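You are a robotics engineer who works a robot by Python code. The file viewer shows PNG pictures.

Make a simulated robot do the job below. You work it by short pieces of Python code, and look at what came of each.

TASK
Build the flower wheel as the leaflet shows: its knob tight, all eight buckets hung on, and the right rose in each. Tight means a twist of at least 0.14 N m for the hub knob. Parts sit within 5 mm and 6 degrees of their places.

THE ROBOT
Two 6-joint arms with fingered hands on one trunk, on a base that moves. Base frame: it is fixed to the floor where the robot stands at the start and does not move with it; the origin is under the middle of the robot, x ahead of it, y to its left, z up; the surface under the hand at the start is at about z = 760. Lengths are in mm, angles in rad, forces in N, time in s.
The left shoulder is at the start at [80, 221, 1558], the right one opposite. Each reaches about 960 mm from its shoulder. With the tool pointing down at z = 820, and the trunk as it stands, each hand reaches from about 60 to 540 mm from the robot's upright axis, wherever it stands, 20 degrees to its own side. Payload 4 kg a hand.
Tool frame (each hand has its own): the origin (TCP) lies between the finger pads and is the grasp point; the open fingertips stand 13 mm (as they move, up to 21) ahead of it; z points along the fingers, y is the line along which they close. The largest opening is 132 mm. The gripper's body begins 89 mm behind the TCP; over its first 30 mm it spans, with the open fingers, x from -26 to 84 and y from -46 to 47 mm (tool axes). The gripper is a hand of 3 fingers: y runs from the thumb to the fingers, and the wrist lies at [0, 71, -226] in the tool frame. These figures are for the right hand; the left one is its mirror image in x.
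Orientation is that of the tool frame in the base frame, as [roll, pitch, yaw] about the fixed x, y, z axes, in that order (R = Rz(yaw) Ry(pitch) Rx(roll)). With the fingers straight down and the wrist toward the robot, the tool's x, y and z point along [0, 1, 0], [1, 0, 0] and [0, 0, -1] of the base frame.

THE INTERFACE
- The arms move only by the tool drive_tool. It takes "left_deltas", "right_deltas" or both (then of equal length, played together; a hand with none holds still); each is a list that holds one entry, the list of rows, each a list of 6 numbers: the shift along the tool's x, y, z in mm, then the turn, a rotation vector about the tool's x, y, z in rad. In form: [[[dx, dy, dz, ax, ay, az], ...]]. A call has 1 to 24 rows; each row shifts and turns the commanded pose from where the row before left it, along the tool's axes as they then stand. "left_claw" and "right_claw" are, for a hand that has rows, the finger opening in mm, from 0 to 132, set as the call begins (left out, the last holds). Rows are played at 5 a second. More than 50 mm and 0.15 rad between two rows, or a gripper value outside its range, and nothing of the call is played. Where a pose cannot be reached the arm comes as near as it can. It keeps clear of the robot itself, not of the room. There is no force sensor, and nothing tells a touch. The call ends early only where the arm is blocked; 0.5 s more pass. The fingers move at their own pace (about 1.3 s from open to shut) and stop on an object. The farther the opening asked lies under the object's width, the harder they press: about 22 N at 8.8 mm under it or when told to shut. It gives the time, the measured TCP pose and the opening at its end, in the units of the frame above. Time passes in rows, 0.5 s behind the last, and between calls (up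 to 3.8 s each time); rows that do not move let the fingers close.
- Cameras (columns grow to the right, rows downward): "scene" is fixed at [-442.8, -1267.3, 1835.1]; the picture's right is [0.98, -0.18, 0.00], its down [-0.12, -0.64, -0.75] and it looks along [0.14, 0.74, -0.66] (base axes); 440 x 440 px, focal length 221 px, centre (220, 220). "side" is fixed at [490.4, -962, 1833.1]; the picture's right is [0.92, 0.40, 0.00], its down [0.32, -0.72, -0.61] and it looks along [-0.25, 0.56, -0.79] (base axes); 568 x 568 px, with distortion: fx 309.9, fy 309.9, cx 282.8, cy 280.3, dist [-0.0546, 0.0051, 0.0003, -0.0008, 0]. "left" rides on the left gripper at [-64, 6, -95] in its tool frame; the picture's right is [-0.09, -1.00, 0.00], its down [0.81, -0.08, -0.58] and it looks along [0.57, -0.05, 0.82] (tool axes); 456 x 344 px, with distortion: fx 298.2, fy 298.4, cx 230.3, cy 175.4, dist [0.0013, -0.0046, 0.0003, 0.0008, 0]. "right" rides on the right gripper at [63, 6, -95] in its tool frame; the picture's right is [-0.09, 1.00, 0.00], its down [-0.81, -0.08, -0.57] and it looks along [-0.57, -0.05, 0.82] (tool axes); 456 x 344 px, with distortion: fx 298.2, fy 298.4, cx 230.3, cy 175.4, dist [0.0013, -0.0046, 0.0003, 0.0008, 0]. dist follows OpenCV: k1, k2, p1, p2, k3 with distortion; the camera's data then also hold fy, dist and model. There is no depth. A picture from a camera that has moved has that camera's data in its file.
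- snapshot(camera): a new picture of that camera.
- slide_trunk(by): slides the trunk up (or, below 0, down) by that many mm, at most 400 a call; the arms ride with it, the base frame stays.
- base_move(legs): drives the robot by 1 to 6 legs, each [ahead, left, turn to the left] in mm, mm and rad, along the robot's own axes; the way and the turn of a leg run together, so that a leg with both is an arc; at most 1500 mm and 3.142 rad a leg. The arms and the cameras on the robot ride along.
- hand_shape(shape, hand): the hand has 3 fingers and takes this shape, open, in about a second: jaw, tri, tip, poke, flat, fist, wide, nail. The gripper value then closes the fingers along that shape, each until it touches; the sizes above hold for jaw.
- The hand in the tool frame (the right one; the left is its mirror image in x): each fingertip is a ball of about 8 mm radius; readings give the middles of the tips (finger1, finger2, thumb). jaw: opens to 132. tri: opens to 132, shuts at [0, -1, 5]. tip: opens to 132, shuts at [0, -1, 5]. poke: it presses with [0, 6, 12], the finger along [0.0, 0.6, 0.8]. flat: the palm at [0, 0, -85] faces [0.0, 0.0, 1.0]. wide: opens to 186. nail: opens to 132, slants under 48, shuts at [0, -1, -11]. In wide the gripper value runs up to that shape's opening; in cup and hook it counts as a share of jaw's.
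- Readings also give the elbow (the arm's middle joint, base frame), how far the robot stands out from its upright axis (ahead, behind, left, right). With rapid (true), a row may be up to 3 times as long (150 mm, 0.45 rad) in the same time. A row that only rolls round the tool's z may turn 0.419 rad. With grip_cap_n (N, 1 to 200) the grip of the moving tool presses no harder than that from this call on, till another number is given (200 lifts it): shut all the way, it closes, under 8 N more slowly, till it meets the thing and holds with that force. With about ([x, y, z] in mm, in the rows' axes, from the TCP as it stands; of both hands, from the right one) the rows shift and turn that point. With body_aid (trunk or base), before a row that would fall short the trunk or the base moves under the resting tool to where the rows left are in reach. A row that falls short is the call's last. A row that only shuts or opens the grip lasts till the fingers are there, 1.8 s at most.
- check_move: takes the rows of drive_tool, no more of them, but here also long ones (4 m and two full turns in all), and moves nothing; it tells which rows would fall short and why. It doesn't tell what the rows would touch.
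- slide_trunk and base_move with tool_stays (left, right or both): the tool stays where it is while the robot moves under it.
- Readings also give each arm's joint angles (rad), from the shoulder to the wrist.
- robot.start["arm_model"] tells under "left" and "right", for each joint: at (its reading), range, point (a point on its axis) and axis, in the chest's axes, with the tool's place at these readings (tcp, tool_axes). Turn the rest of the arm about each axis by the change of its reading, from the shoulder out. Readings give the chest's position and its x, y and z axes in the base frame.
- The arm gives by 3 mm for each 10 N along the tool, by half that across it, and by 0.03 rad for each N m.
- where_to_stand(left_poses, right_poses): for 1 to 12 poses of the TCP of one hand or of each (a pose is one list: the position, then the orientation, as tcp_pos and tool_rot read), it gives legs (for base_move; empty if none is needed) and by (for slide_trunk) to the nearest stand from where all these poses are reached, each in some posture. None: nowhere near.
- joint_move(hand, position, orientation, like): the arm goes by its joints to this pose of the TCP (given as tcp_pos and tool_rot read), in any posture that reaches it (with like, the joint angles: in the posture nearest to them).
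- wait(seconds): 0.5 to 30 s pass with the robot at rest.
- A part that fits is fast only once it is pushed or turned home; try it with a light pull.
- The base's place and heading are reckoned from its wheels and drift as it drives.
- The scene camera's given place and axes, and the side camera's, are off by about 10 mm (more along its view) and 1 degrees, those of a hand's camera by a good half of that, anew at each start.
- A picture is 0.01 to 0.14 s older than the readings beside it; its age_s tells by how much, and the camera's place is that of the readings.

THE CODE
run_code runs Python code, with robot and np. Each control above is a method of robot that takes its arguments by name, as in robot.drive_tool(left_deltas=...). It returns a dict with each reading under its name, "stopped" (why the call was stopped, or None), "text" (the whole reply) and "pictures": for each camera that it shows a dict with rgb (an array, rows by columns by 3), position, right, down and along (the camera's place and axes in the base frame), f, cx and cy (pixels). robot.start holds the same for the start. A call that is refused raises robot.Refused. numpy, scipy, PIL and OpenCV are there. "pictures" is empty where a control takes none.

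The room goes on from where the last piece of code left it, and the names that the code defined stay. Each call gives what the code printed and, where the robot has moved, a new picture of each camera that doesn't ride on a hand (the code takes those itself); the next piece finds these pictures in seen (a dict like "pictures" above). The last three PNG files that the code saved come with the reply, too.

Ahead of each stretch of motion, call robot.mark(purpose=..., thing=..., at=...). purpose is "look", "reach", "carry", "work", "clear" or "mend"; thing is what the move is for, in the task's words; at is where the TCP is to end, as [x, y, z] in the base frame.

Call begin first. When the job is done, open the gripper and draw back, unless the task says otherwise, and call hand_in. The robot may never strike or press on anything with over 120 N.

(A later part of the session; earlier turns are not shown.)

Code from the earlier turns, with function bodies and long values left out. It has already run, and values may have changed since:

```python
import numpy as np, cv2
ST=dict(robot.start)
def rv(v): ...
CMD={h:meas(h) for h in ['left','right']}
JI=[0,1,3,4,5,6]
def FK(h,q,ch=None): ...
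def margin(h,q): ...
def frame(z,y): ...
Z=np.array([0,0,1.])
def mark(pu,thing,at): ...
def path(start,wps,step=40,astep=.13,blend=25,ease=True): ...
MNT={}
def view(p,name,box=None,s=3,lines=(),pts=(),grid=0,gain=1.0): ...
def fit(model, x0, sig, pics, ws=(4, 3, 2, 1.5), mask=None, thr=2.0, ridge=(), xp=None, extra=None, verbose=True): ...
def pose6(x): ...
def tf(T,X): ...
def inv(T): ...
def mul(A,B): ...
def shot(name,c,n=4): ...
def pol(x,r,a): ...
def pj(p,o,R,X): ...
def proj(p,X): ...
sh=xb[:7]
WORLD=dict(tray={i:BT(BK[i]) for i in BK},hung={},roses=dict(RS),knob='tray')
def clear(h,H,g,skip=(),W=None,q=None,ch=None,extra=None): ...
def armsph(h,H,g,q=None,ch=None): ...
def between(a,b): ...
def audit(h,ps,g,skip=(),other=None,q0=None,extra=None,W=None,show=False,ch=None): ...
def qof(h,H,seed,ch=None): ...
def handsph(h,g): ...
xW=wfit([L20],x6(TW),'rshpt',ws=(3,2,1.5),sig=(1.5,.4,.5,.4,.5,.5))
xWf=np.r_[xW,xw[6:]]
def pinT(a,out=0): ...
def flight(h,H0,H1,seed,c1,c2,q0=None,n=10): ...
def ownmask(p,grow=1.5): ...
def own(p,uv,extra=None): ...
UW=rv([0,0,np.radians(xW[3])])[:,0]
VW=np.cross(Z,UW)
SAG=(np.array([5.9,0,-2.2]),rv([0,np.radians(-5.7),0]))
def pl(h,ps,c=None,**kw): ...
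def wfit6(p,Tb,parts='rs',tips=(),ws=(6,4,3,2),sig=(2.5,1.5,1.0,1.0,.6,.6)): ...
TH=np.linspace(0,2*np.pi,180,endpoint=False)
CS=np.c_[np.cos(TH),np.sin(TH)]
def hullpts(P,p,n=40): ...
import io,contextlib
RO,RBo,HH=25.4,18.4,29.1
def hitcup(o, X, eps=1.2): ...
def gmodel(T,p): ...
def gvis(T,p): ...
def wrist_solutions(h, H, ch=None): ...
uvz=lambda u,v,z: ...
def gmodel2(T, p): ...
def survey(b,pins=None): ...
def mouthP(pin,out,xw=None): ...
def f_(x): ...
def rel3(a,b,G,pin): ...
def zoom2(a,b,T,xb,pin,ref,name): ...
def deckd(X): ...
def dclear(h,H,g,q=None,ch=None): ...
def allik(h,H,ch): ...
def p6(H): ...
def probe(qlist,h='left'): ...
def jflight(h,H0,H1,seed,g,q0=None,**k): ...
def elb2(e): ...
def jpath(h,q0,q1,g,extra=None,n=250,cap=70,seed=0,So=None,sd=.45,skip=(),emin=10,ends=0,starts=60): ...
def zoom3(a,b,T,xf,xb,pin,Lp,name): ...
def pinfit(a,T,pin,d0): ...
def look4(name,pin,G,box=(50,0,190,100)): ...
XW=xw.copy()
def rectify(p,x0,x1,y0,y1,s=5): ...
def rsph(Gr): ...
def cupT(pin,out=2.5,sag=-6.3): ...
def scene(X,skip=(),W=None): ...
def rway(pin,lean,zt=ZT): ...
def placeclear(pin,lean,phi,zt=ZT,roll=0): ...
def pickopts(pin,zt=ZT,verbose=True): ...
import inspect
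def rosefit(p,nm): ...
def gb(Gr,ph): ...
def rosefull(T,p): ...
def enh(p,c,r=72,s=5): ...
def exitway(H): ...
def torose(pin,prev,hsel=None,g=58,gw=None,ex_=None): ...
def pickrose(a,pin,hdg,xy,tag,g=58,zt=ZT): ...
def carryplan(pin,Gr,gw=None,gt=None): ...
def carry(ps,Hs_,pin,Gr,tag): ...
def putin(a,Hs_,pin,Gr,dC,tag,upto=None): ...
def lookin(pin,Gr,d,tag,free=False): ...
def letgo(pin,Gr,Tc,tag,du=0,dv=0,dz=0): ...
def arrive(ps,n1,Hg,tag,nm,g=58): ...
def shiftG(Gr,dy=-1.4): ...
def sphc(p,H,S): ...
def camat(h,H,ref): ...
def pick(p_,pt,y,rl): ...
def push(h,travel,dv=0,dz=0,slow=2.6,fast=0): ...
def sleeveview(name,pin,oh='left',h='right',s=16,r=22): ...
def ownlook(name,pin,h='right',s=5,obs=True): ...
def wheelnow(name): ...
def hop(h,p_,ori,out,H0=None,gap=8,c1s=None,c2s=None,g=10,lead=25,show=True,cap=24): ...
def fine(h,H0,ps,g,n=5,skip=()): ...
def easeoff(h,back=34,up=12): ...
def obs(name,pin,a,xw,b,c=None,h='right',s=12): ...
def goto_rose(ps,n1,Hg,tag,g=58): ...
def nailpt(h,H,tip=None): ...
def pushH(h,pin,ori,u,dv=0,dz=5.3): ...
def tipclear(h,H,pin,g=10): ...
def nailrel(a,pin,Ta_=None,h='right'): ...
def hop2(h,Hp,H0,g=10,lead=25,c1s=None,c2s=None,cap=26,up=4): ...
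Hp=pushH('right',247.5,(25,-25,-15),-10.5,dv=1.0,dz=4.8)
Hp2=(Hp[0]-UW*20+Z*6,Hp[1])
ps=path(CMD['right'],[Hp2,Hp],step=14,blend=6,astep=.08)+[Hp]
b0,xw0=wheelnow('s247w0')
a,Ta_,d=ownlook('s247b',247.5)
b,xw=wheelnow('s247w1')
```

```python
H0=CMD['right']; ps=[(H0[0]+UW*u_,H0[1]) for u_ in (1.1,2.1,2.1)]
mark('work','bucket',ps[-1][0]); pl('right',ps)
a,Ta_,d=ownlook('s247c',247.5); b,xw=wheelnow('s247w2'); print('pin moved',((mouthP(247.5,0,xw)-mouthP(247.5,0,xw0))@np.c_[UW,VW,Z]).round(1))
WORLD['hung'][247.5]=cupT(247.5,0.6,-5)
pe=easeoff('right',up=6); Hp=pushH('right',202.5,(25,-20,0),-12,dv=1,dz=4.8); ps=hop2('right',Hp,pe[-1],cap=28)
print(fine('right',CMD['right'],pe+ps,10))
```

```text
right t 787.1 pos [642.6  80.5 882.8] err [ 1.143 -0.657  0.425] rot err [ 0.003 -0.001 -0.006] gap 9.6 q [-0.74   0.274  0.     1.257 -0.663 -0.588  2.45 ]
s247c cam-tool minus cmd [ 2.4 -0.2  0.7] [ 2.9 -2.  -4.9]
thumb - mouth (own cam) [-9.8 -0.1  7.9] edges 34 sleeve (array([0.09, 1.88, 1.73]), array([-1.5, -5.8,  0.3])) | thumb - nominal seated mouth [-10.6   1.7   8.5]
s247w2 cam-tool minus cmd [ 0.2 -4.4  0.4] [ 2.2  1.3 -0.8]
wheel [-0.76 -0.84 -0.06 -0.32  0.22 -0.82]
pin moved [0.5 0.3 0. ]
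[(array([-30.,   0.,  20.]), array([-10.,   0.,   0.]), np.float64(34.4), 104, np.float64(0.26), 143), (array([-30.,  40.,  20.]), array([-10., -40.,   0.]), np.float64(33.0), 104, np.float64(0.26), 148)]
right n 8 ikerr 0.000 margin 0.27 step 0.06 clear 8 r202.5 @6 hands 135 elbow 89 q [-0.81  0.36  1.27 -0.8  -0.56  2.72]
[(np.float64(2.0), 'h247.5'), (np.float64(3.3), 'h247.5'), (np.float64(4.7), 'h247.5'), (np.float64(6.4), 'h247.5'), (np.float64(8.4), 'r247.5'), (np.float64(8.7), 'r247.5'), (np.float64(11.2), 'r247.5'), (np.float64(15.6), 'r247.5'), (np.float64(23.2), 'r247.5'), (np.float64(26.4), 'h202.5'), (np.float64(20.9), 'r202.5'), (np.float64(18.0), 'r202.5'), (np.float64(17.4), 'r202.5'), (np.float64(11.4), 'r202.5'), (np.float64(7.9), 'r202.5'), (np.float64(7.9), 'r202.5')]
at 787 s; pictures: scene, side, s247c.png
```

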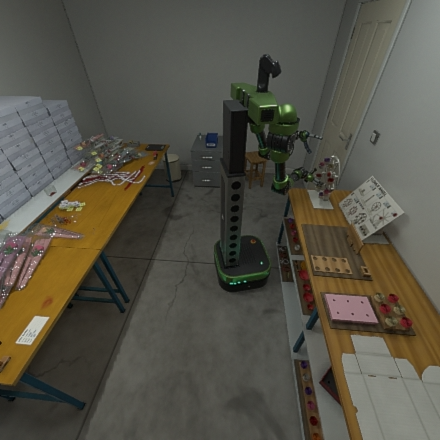

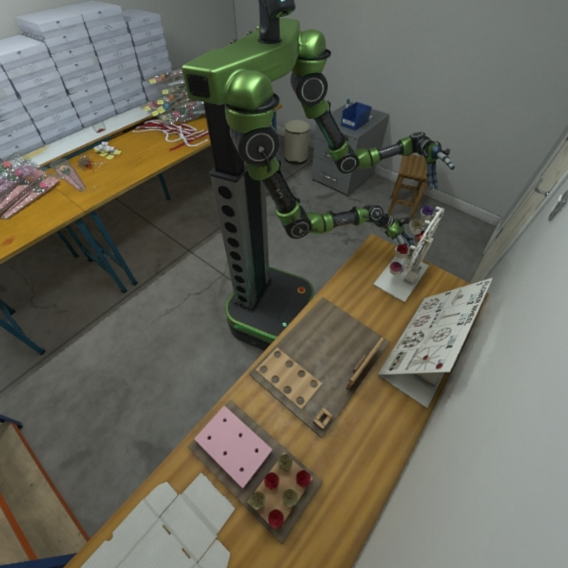

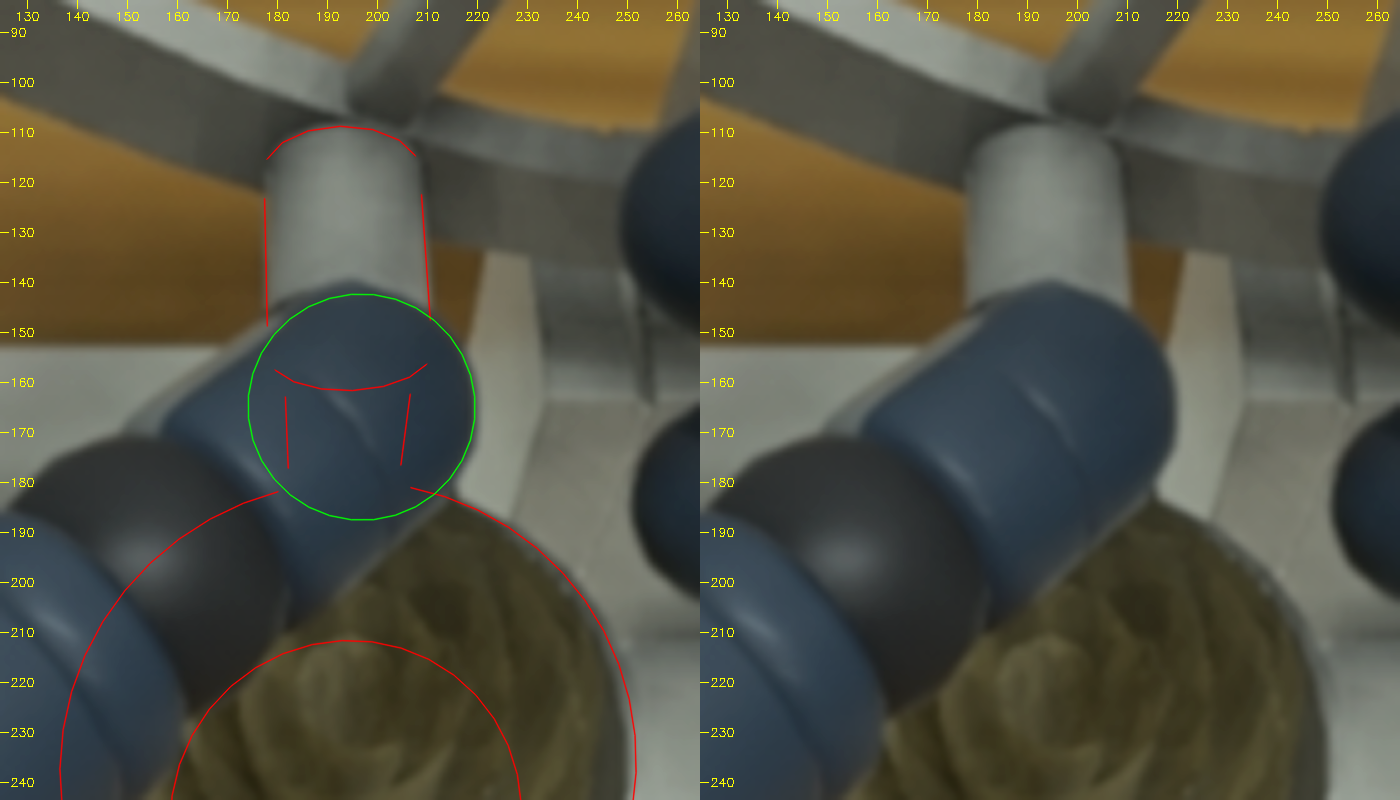

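```python
mark('clear','bucket',pe[-1][0]); pl('right',pe,quiet=True)
mark('reach','bucket',ps[-1][0]); pl('right',ps)
a=shot('s202a','right',n=6); P=nailrel(a,202.5)
b0=shot('s202w0','left',n=10); xw0,L_=survey(b0); c=obs('s202w0',202.5,a,xw0,b0)
print('nail - seated mouth (left frame)',((P-mouthP(202.5,0,xw0))@np.c_[UW,VW,Z]).round(1), proj(b0,P), proj(b0,P+UW*10)-proj(b0,P), proj(b0,P+Z*10)-proj(b0,P), proj(b0,P+VW*10)-proj(b0,P))
view(a,'s202a.png',s=2.5,gain=1.2,pts=[P,mouthP(202.5,2.5)])
```

```text
right t 791.1 pos [650.4 149.6 949.6] err [ 2.626 -0.755  1.813] rot err [ 0.003  0.001 -0.007] gap 9.7 q [-0.817  0.365  0.     1.276 -0.798 -0.576  2.719]
s202a cam-tool minus cmd [ 3.1 -1.   1.7] [ 1.7  0.5 -4.5]
nail - nominal seated mouth [-8.7  0.9  6.8] 
s202w0 cam-tool minus cmd [ 0.4 -4.4  0.3] [ 2.1  1.4 -0.8]
wheel [-0.91 -1.48  0.01 -0.12  0.1  -0.71]
112.5 out -0.2 sag -4.5 swing -0.2 yaw 0.4 dz 0.3 sd [0.23 0.35 0.53 1.18 0.21] 111
67.5 out 0.4 sag -7.3 swing 0.8 yaw -0.1 dz 0.9 sd [0.28 0.46 0.7  1.36 0.28] 84
337.5 out 0.0 sag -4.1 swing -0.8 yaw 0.7 dz 0.5 sd [0.38 0.64 0.94 1.26 0.38] 84
292.5 out -2.1 sag -6.1 swing -1.5 yaw 1.0 dz 0.8 sd [0.58 1.06 1.06 1.21 0.48] 73
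22.5 out 0.5 sag -5.9 swing -1.4 yaw -0.1 dz 0.4 sd [0.65 0.74 0.79 1.41 0.51] 61
247.5 out 0.4 sag -6.0 swing -0.7 yaw 1.5 dz 0.8 sd [0.38 0.57 0.84 1.02 0.5 ] 43
202.5 out 2.5 sag -8.2 swing -4.4 yaw 1.5 dz 0.7 sd [0.22 0.37 0.52 0.71 0.44] 114
157.5 out 0.5 sag -4.9 swing 3.8 yaw -0.9 dz 0.4 sd [0.23 0.45 0.54 0.95 0.24] 101
nail - seated mouth (left frame) [-8.8  2.3  7. ] [155.716 148.073] [ 3.622 -8.114] [7.738 2.014] [-4.385 -3.978]
at 791 s; pictures: scene, side, s202w0.png, s202a.png
```

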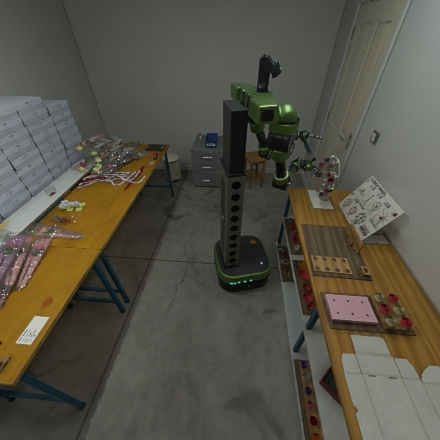

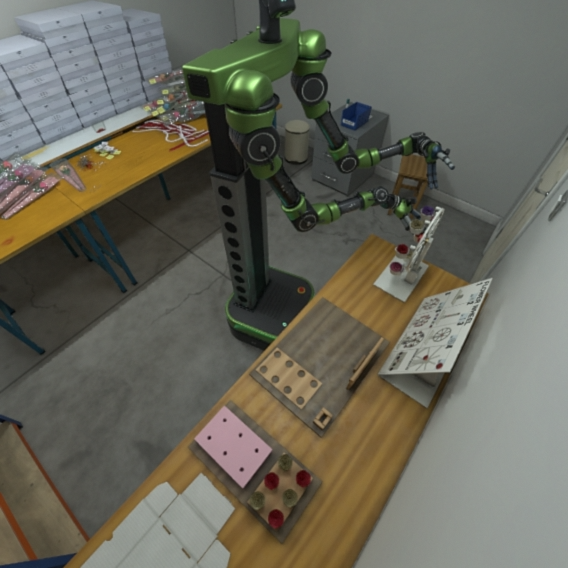

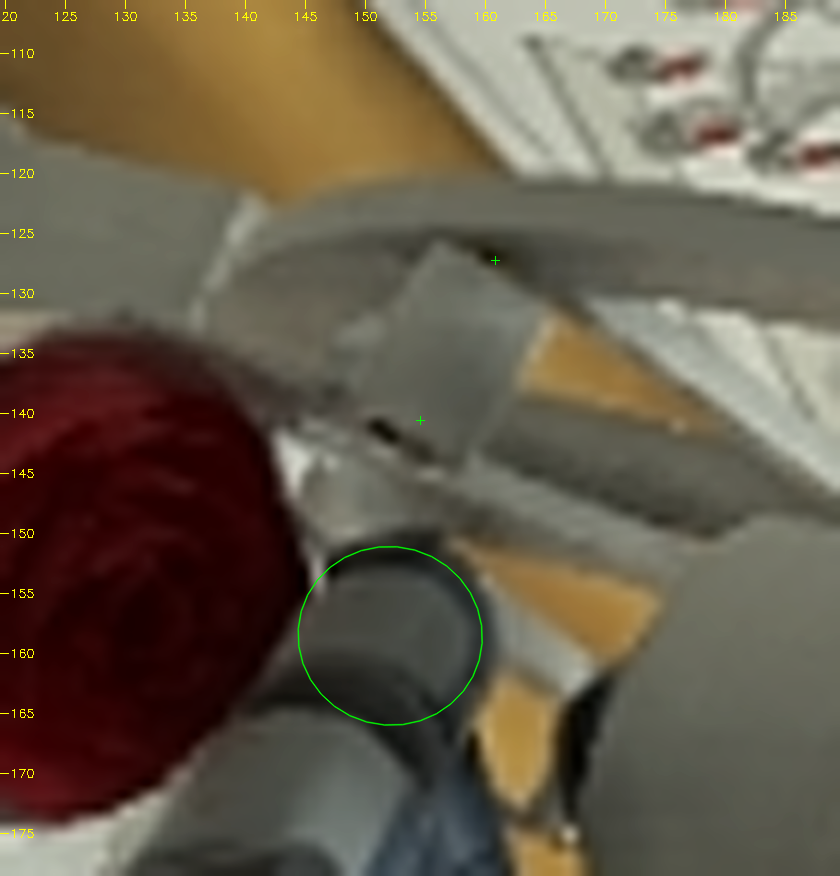

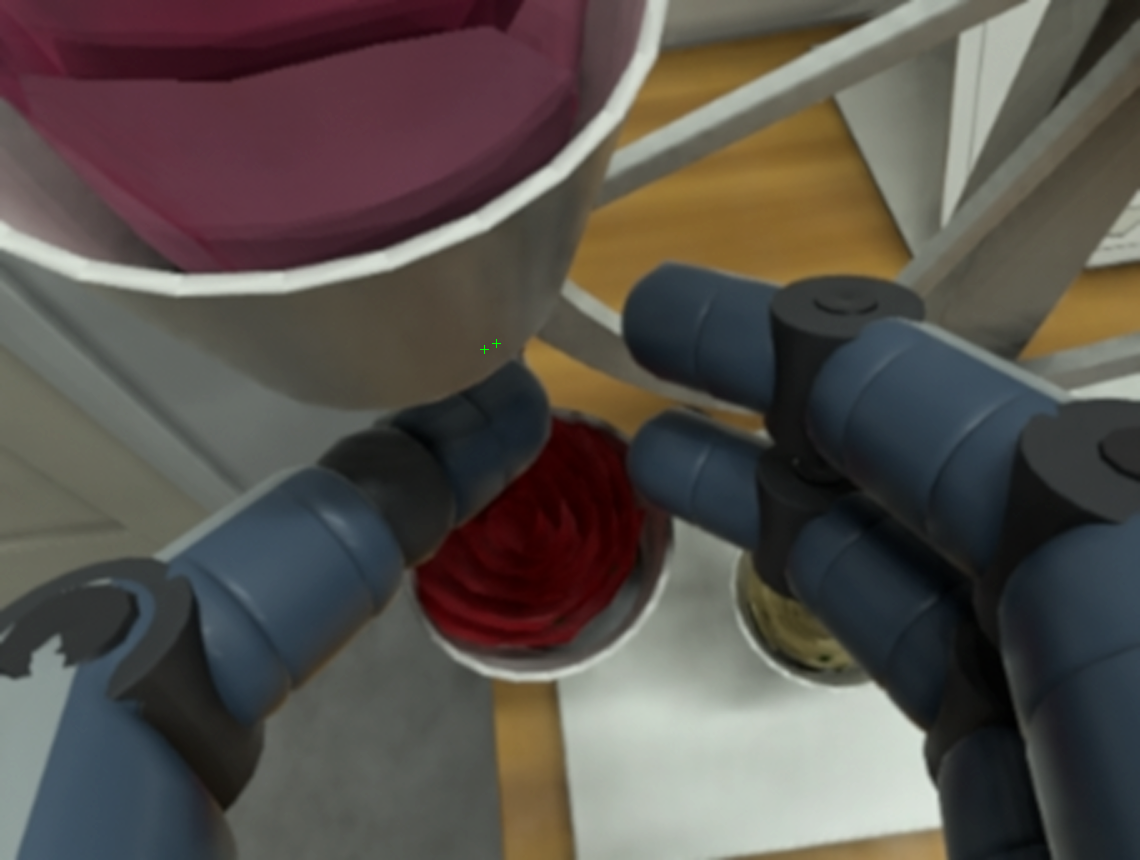

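```python
push('right',11,dv=0,dz=-1.3,fast=3,slow=2.2)
a=shot('s202b','right',n=6); P=nailrel(a,202.5)
b=shot('s202w1','left',n=10); xw,L_=survey(b,[202.5]); print('pin moved',((mouthP(202.5,0,xw)-mouthP(202.5,0,xw0))@np.c_[UW,VW,Z]).round(1)); obs('s202w1',202.5,a,xw,b,c)
view(a,'s202b.png',s=2,gain=1.2)
```

```text
right t 792.5 pos [660.2 146.6 947.3] err [ 1.83  -0.803  0.813] rot err [ 0.001  0.002 -0.005] gap 9.7 q [-0.798  0.379  0.     1.244 -0.794 -0.552  2.716]
s202b cam-tool minus cmd [ 1.3 -1.   1. ] [ 1.1  1.3 -4.6]
nail - nominal seated mouth [0.4 0.4 4.7] 
s202w1 cam-tool minus cmd [ 0.3 -4.4  0.3] [ 2.2  1.3 -0.8]
wheel [-0.12 -1.18 -0.04 -0.86  0.32 -0.5 ]
202.5 out 0.8 sag -6.6 swing -1.3 yaw 1.2 dz 0.2 sd [0.26 0.47 0.45 0.74 0.4 ] 112
pin moved [2.  0.9 0.5]
at 793 s; pictures: scene, side, s202w1.png, s202b.png
```

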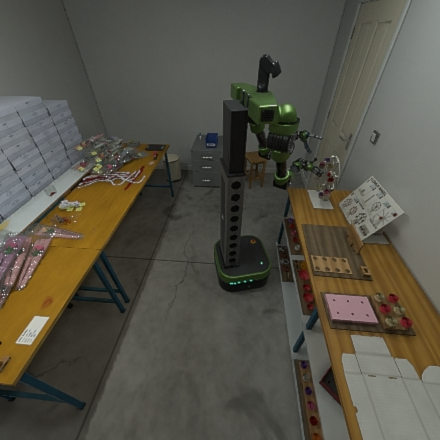

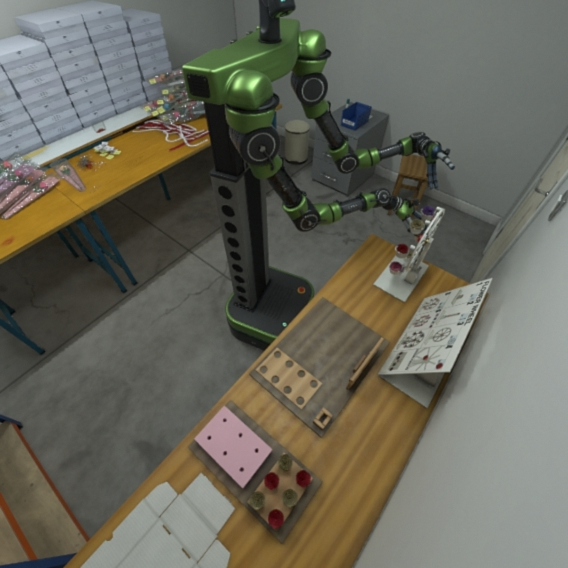

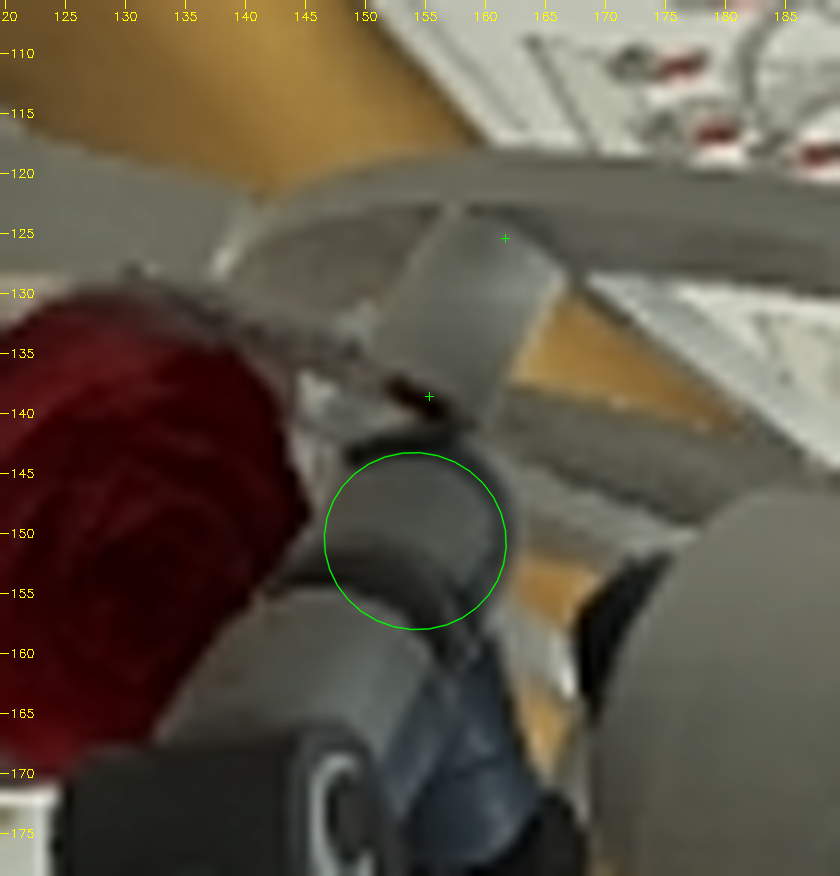

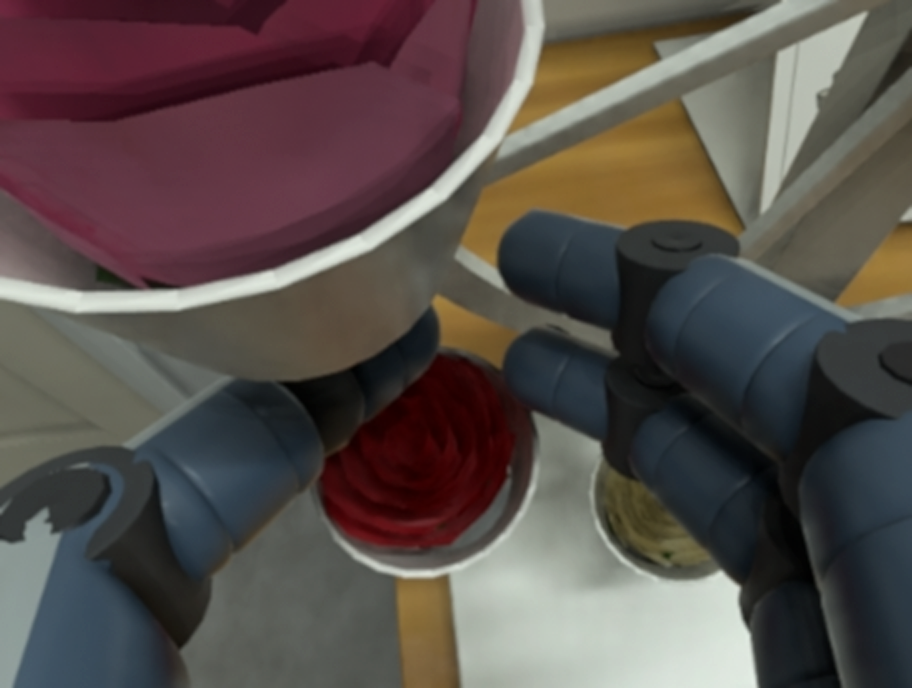

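```python
WORLD['hung'][202.5]=cupT(202.5,0.5,-5.5)
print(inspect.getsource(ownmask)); print('left clear',clear('left',CMD['left'],132))
hub=XW[:3]; ctr=hub-UW*40-Z*25
X=np.vstack([tf(WORLD['hung'][p_],np.array([(0,0,0),(sh[4],0,sh[3]),(-25,0,29),(0,25,29),(0,-25,29)])) for p_ in WORLD['hung']])
own132=ownmask(b) if b['cam']=='left' else None
mR=own132[:,::-1] if False else None
S=handsph('right',132); o_,Rt=MNT['right']; res=[]; q0=np.array(ST['right_joint angles'])
for dist in (280,320,360):
  for yaw in (0,10,20,30,40,50):
    for pit in (10,20,30,40):
      for rl in (-20,0,20):
        hd=np.radians(yaw)+np.radians(xW[3]); dvec=np.array([np.cos(hd)*np.cos(np.radians(pit)),np.sin(hd)*np.cos(np.radians(pit)),-np.sin(np.radians(pit))])
        Rc=frame(dvec,np.cross(dvec,Z)/np.linalg.norm(np.cross(dvec,Z))); Rc=np.c_[Rc[:,1],np.cross(dvec,Rc[:,1]),dvec]@rv([0,0,np.radians(rl)])
        R=Rc@Rt.T; oc=ctr-dvec*dist; H=(oc-R@o_,R); uv=pj(a,oc,Rc,X)
        if uv[:,0].min()<5 or uv[:,0].max()>450 or uv[:,1].min()<5 or uv[:,1].max()>338: continue
        D=X-oc; D/=np.linalg.norm(D,axis=1)[:,None]; Cs=tf(H,S[:40,:3])-oc; t=D@Cs.T; occ=((np.sqrt(np.maximum((Cs**2).sum(1)[None]-t**2,0))<S[:40,3][None])&(t>0)).any(1).sum()
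        for q in wrist_solutions('right',H):
            if q[5]<-.3 and margin('right',q)>.12 and elb2(FK('right',q)[2][3])>15:
                bt=between(armsph('right',H,132,q),armsph('left',CMD['left'],132))
                res.append((np.linalg.norm(q-q0)+.3*occ+.01*yaw,dist,yaw,pit,rl,int(occ),round(bt),round(clear('right',H,132)[0]),H,q))
res.sort(key=lambda r:r[0])
for r_ in res[:12]: print(round(r_[0],2),r_[1:8],r_[8][0].round(),r_[9][JI].round(2))
```

```text
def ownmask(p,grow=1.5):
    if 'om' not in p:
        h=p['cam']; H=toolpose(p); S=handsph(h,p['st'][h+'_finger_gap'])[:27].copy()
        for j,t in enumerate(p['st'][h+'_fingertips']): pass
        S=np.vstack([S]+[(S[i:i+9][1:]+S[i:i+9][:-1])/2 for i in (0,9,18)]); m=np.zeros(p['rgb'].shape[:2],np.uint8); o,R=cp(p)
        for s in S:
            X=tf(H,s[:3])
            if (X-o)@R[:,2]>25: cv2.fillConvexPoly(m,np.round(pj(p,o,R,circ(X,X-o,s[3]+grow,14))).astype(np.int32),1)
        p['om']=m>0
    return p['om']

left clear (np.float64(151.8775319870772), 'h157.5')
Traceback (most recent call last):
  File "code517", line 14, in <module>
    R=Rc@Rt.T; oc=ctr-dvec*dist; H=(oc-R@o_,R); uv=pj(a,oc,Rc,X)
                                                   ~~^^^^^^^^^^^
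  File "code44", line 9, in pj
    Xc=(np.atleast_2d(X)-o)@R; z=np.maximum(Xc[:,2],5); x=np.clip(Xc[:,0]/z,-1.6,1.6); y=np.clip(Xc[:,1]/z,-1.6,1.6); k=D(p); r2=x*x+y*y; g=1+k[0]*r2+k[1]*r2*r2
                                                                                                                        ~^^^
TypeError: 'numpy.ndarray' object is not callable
at 793 s; pictures: none, as the robot has not moved
```

```python
import linecache,re
def D(p): return np.array(p.get('dist',np.zeros(5)),float)
def retreatopts(a):
    ctr=XW[:3]-UW*40-Z*25
    X=np.vstack([tf(WORLD['hung'][p_],np.array([(0,0,0),(sh[4],0,sh[3]),(-25,0,29),(0,25,29),(0,-25,29)])) for p_ in WORLD['hung']])
    S=handsph('right',132)[:27]; o_,Rt=MNT['right']; res=[]; q0=np.array(ST['right_joint angles'])
    for dist in (280,320,360,400):
      for yaw in (0,10,20,30,40,50):
        for pit in (10,20,30,40):
          for rl in (-40,-20,0,20,40):
            hd=np.radians(yaw+xW[3]); dvec=np.array([np.cos(hd)*np.cos(np.radians(pit)),np.sin(hd)*np.cos(np.radians(pit)),-np.sin(np.radians(pit))])
            rt_=np.cross(dvec,Z); rt_/=np.linalg.norm(rt_); Rc=np.c_[rt_,np.cross(dvec,rt_),dvec]@rv([0,0,np.radians(rl)])
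            R=Rc@Rt.T; oc=ctr-dvec*dist; H=(oc-R@o_,R); uv=pj(a,oc,Rc,X)
            if uv[:,0].min()<5 or uv[:,0].max()>450 or uv[:,1].min()<5 or uv[:,1].max()>338: continue
            Dv=X-oc; Dv/=np.linalg.norm(Dv,axis=1)[:,None]; Cs=tf(H,S[:,:3])-oc; t=Dv@Cs.T; occ=((np.sqrt(np.maximum((Cs**2).sum(1)[None]-t**2,0))<S[:,3][None])&(t>0)).any(1).sum()
            for q in wrist_solutions('right',H):
                if margin('right',q)>.12 and elb2(FK('right',q)[2][3])>15:
                    bt=between(armsph('right',H,132,q),armsph('left',CMD['left'],132))
                    res.append((np.linalg.norm(q-q0)+.3*occ+.01*yaw,dist,yaw,pit,rl,int(occ),round(bt),round(clear('right',H,132)[0]),H,q))
    res.sort(key=lambda r:r[0]); return res
RO=retreatopts(a)
for r_ in RO[:14]: print(round(r_[0],2),r_[1:8],r_[8][0].round(),r_[9][JI].round(2))
```

```text
1.07 (320, 0, 30, 0, 0, 233, 132) [ 456.   93. 1071.] [-1.14 -0.12  1.91 -1.34 -0.74  2.7 ]
1.07 (320, 0, 40, 0, 0, 225, 114) [ 476.   87. 1100.] [-1.07 -0.07  2.06 -0.94 -0.83  2.39]
1.11 (320, 0, 20, -20, 0, 246, 139) [ 441.   98. 1038.] [-1.11 -0.22  1.88 -1.28 -0.58  2.37]
1.17 (360, 0, 40, 20, 0, 227, 139) [ 446.   94. 1126.] [-1.21  0.04  1.98 -1.32 -1.04  2.84]
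1.17 (360, 0, 30, 0, 0, 245, 165) [ 422.  102. 1091.] [-1.24 -0.13  1.97 -1.33 -0.85  2.65]
1.19 (360, 0, 40, 0, 0, 234, 148) [ 447.   95. 1126.] [-1.16 -0.06  2.13 -0.96 -0.94  2.37]
1.2 (360, 0, 20, -20, 0, 264, 173) [ 405.  108. 1052.] [-1.24 -0.24  1.93 -1.29 -0.71  2.37]
1.21 (320, 10, 40, 20, 0, 241, 110) [ 471.   59. 1100.] [-1.06 -0.14  2.09 -1.16 -0.74  2.8 ]
1.26 (400, 0, 40, 20, 0, 237, 177) [ 417.  103. 1151.] [-1.29  0.06  2.04 -1.33 -1.13  2.78]
1.26 (320, 10, 30, 0, 0, 265, 124) [ 450.   62. 1071.] [-1.03 -0.29  2.06 -1.19 -0.47  2.59]
1.26 (320, 0, 30, -20, 0, 240, 119) [ 456.   93. 1071.] [-1.07 -0.2   2.06 -0.81 -0.69  2.01]
1.27 (320, 0, 10, -40, 0, 270, 151) [ 432.  101. 1003.] [-1.08 -0.28  1.84 -1.13 -0.53  1.92]
1.27 (280, 0, 10, -40, 0, 256, 116) [470.  90. 996.] [-0.95 -0.25  1.8  -1.03 -0.4   1.81]
1.27 (400, 0, 30, 0, 0, 249, 200) [ 389.  111. 1111.] [-1.35 -0.12  2.02 -1.34 -0.96  2.61]
at 793 s; pictures: none, as the robot has not moved
```

```python
r_=[r for r in RO if r[1:5]==(320,0,20,-20)][0]; Hr,qr=r_[8],r_[9]
H1=(CMD['right'][0]+UW*1.3,CMD['right'][1]); pe=[(H1[0]-UW*d_+Z*z_,H1[1]) for d_,z_ in ((1.3,0),(2.8,0),(4.5,0),(7,0),(12,0),(21,1),(34,2),(52,3),(74,4))]
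q1=qof('right',pe[-1],ST['right_joint angles'])
w=flight('right',pe[-1],Hr,qr,uvz(-50,0,5),uvz(30,10,-25),q0=q1); ps=path(pe[-1],w,step=32,astep=.12)
print(fine('right',H1,pe,10)); print(fine('right',pe[-1],ps,132)); Q=audit('right',ps,132,q0=q1); print(min(elb2(FK('right',q)[2][3]) for q in Q))
```

```text
[(np.float64(-0.1), 'h202.5'), (np.float64(1.2), 'h202.5'), (np.float64(2.8), 'h202.5'), (np.float64(4.6), 'h202.5'), (np.float64(5.2), 'r202.5'), (np.float64(5.6), 'r202.5'), (np.float64(8.6), 'r202.5'), (np.float64(15.9), 'r202.5'), (np.float64(29.4), 'r202.5')]
[(np.float64(61.8), 'h202.5'), (np.float64(69.6), 'h202.5'), (np.float64(82.3), 'h202.5'), (np.float64(93.3), 'h157.5'), (np.float64(105.9), 'h157.5'), (np.float64(111.7), 'h67.5'), (np.float64(120.3), 'h67.5'), (np.float64(128.2), 'h67.5'), (np.float64(137.4), 'h67.5')]
right n 9 ikerr 0.000 margin 0.24 step 0.08 clear 67 h202.5 @0 hands 122 elbow 69 q [-1.11 -0.22  1.88 -1.28 -0.58  2.37]
95.84300778544534
at 793 s; pictures: none, as the robot has not moved
```

```python
pe=[(H1[0]-UW*d_+Z*z_,H1[1]) for d_,z_ in ((1.3,0),(2.8,0),(4.5,0),(7,.3),(12,1.5),(21,3),(34,4),(52,4),(74,4))]
mark('work','bucket',H1[0]); pl('right',[H1,H1],quiet=True)
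mark('clear','bucket',Hr[0]); pl('right',pe,quiet=True); pl('right',ps,132)
a=shot('fin_a','right',n=12); b=shot('fin_b','left',n=12); xw,L_=survey(b)
view(a,'fin_a.png',s=3,gain=1.15); view(b,'fin_b.png',s=4.5,box=(70,100,340,260),gain=1.2)
```

```text
right t 797.9 pos [ 443.6   96.5 1037. ] err [ 2.589 -1.106 -1.346] rot err [-0.001  0.002 -0.008] gap 130.8 q [-1.119 -0.22   0.     1.878 -1.278 -0.595  2.372]
fin_a cam-tool minus cmd [ 1.2 -2.  -0.3] [-3.5  3.8 -7.3]
fin_b cam-tool minus cmd [ 0.4 -4.3  0.3] [ 2.   1.4 -0.9]
wheel [-0.72 -1.65 -0.06 -0.13  0.22 -0.74]
Traceback (most recent call last):
  File "code254", line 12, in hungfit
    x=fit(lambda x,p:gmodel(Tof(x),p),[1.5,-5,0,0,.5],[3,3,1.5,1.5,.6],[b],ws=(4,3,2,1.5),mask=m,verbose=False)
  File "code18", line 16, in fit
    ls=model(x,p); uv=[pj(p,o,R,l) for l in ls]; tg=np.vstack([np.gradient(u,axis=0) for u in uv]); rd=np.concatenate([np.full(len(u),i in ridge) for i,u in enumerate(uv)]); uv=np.vstack(uv)
  File "code254", line 12, in <lambda>
    x=fit(lambda x,p:gmodel(Tof(x),p),[1.5,-5,0,0,.5],[3,3,1.5,1.5,.6],[b],ws=(4,3,2,1.5),mask=m,verbose=False)
                     ~~~~~~^^^^^^^^^^
  File "code190", line 16, in gmodel
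    o=tf(inv(T),p['position']); k=(RO-RBo)/HH; az=np.arctan2(o[1],o[0]); da=np.arccos(np.clip((RBo+k*o[2])/np.hypot(o[0],o[1]),-.999,.999))
                                   ~~^~~~
TypeError: unsupported operand type(s) for -: 'list' and 'float'
at 798 s; pictures: scene, side
```

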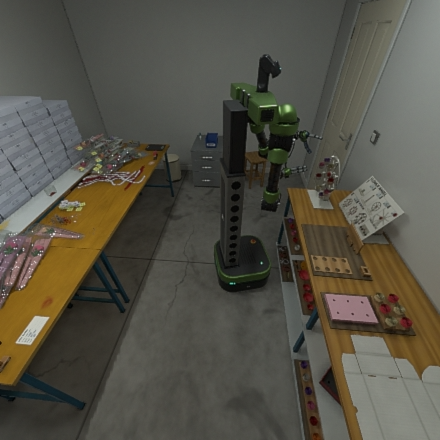

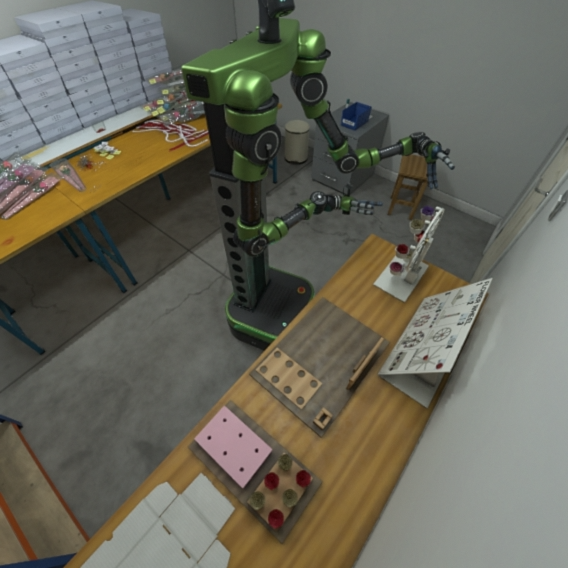

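```python
ROPT=RO
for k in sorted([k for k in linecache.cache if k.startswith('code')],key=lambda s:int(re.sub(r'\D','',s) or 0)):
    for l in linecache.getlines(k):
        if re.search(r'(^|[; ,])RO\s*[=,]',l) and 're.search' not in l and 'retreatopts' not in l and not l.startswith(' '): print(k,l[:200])
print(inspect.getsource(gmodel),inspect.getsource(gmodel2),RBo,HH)
view(a,'fin_a.png',s=3,gain=1.15); view(b,'fin_b.png',s=4.5,box=(70,100,340,260),gain=1.2)
```

```text
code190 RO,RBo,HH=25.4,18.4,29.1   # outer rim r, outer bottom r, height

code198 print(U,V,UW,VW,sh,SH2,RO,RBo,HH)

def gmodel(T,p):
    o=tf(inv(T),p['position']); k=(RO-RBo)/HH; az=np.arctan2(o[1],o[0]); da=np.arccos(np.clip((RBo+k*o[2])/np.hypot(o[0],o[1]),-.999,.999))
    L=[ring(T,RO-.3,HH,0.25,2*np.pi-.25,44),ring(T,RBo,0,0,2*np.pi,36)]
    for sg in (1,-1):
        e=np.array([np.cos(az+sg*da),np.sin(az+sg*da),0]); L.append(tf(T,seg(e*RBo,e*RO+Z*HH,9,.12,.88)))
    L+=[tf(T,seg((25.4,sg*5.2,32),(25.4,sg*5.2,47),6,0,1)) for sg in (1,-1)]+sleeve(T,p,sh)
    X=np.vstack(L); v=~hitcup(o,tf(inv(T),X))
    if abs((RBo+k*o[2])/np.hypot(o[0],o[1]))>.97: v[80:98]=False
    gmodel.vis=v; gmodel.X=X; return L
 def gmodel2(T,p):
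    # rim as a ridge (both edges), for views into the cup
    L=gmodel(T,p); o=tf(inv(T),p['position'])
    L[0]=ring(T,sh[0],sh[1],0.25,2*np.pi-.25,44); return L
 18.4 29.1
at 798 s; pictures: fin_a.png, fin_b.png
```

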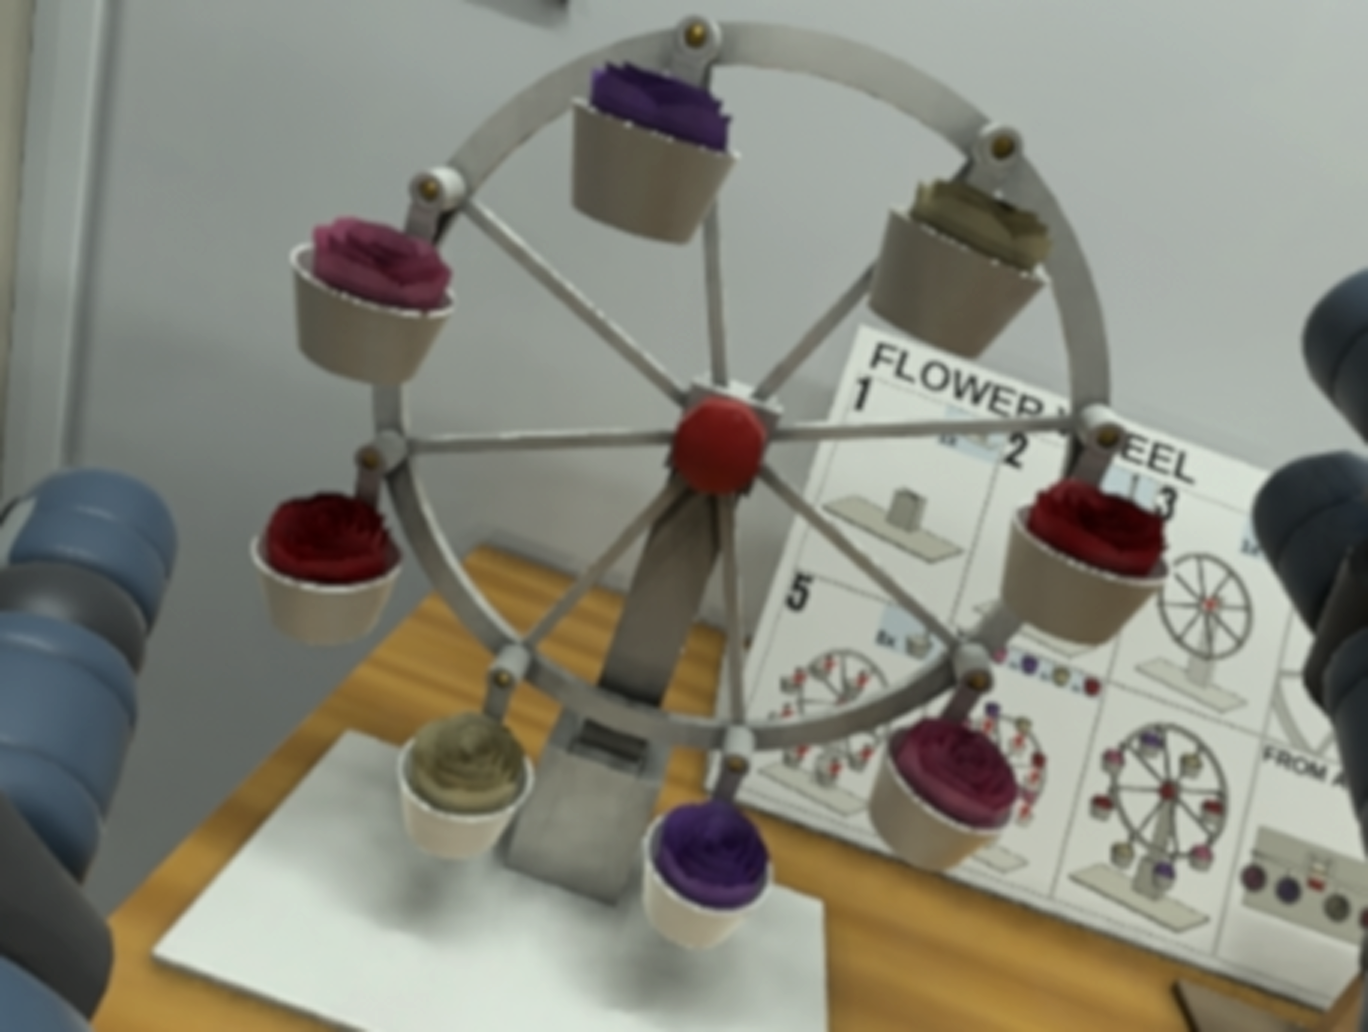

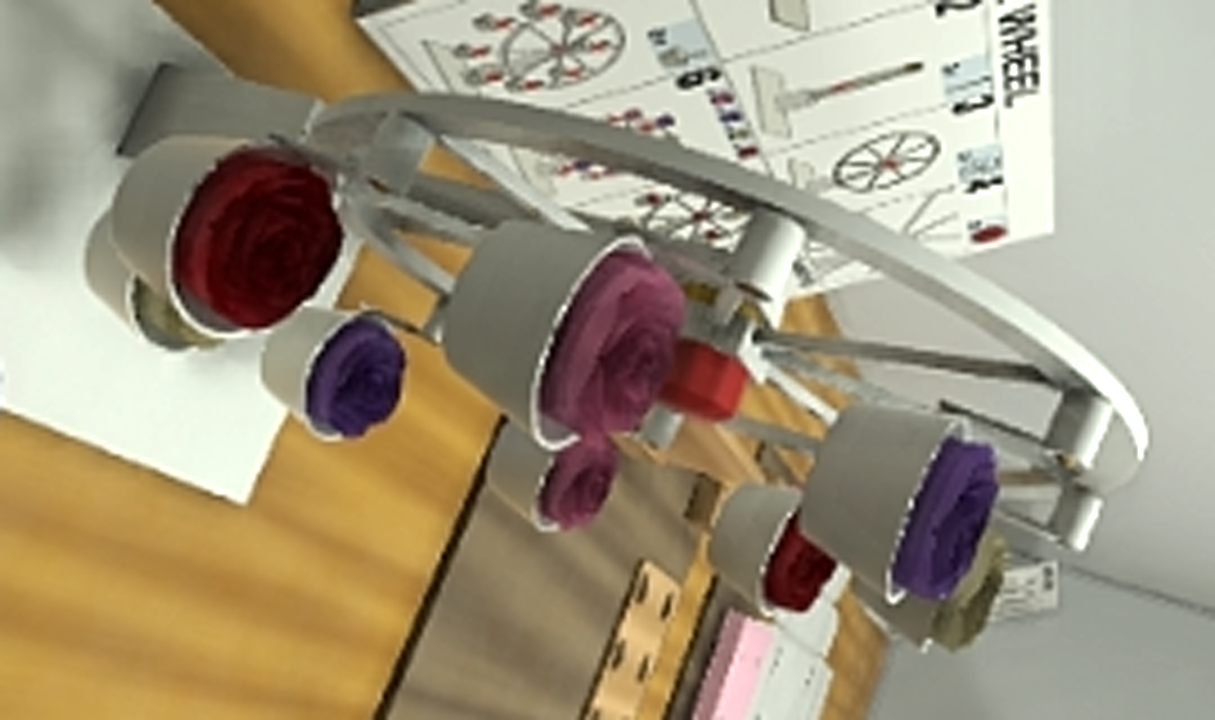

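```python
RO=25.4
def wfitq(p,**k):
    with contextlib.redirect_stdout(io.StringIO()): return wfit6(p,mul(pinT(112.5),SAG),parts='rsp',ws=(6,5,4,3,2,1.5),**k)
def bothfit(pics,xws,pin,x0=(.5,-5,0,0,.5)):
    R0=pinT(pin)[1]; c_=np.array([sh[5],0,sh[3]]); oth=[q_ for q_ in WORLD['hung'] if q_!=pin]; xm={p['name']:x_ for p,x_ in zip(pics,xws)}
    def Tof(x,p):
        Tw=pose6(xm[p['name']][:6]); P0=tf(Tw,pol(-3,129.9,pin))
        R=R0@rv([0,0,np.radians(x[3])])@rv([0,np.radians(x[1]),0])@rv([np.radians(x[2]),0,0]); return P0-Tw[1][:,0]*x[0]+Z*x[4]-R@c_,R
    def m(p,uv):
        gmodel(Tof(x0,p),p); ok=gmodel.vis.copy(); Xg=gmodel.X; o=p['position']
        for q_ in oth: Tq=WORLD['hung'][q_]; ok&=~hitcup(tf(inv(Tq),o),tf(inv(Tq),Xg))
        rm=np.zeros((344,456),np.uint8)
        for q_ in WORLD['hung']:
            Tq=WORLD['hung'][q_] if q_!=pin else Tof(x0,p)
            if q_==pin or np.linalg.norm(Tq[0]-o)<np.linalg.norm(WORLD['hung'][pin][0]-o):
                pts=tf(Tq,np.vstack([np.c_[CS*r,np.full(len(TH),z)] for r,z in ((19,31),(20,39),(14,44))])); cv2.fillPoly(rm,[np.round(proj(p,hullpts(pts,p))).astype(np.int32)],1)
        return ok&own(p,uv,rm>0)
    x=fit(lambda x,p:gmodel(Tof(x,p),p),x0,[3,3,6,2,.6],pics,ws=(6,5,4,3,2,1.5),mask=m,verbose=False)
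    print(pin,'out %.1f sag %.1f swing %.1f yaw %.1f dz %.1f'%tuple(x),'sd',fit.sd.round(2),[int((d_[2]>0).sum()) for d_ in fit.data],'tilt %.1f'%np.degrees(np.arccos(Tof(x,pics[0])[1][2,2])))
    return [Tof(x,p) for p in pics],x
xa=wfitq(a,sig=(2.5,3,3,1,.6,.6)); xb=wfitq(b); print((xa-xWf)[:6].round(2),(xb-xWf)[:6].round(2),'abs',xb[3:6].round(2))
La=[];Lb=[];FIN={}
for p_ in sorted(WORLD['hung']):
    (T1,T2),x=bothfit([a,b],[xa,xb],p_); La+=gvis(T1,a); Lb+=gvis(T2,b); FIN[p_]=(T1,T2,x)
view(a,'fin_c.png',s=4,box=(70,0,400,330),gain=1.15,lines=La)
```

```text
[-0.84 -0.07  0.33 -0.22 -0.39 -0.61] [-0.72 -1.65 -0.06 -0.13  0.22 -0.74] abs [-15.7    0.4   -0.94]
22.5 out 0.3 sag -5.6 swing -4.8 yaw 0.7 dz 0.5 sd [0.4  0.32 0.41 0.52 0.26] [85, 53] tilt 7.4
67.5 out -0.7 sag -4.5 swing 4.6 yaw 1.3 dz -1.2 sd [0.27 0.28 0.36 0.41 0.24] [91, 57] tilt 6.4
112.5 out -0.6 sag -4.1 swing -1.1 yaw 0.7 dz -0.4 sd [0.22 0.26 0.35 0.39 0.24] [93, 95] tilt 4.3
157.5 out 0.1 sag -4.9 swing 3.2 yaw -0.9 dz 0.1 sd [0.18 0.24 0.36 0.34 0.19] [84, 89] tilt 5.8
202.5 out -0.6 sag -4.4 swing -1.4 yaw -1.4 dz 0.5 sd [0.22 0.33 0.52 0.39 0.27] [83, 91] tilt 4.6
247.5 out -0.5 sag -4.5 swing -1.0 yaw -1.0 dz 0.6 sd [0.32 0.44 0.74 0.53 0.41] [88, 40] tilt 4.6
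292.5 out -1.0 sag -4.9 swing 0.4 yaw 0.8 dz 0.5 sd [0.26 0.44 0.55 0.5  0.34] [93, 84] tilt 4.9
337.5 out 0.5 sag -4.4 swing 3.5 yaw 0.4 dz 0.6 sd [0.31 0.39 0.52 0.55 0.29] [93, 59] tilt 5.6
at 798 s; pictures: fin_c.png
```

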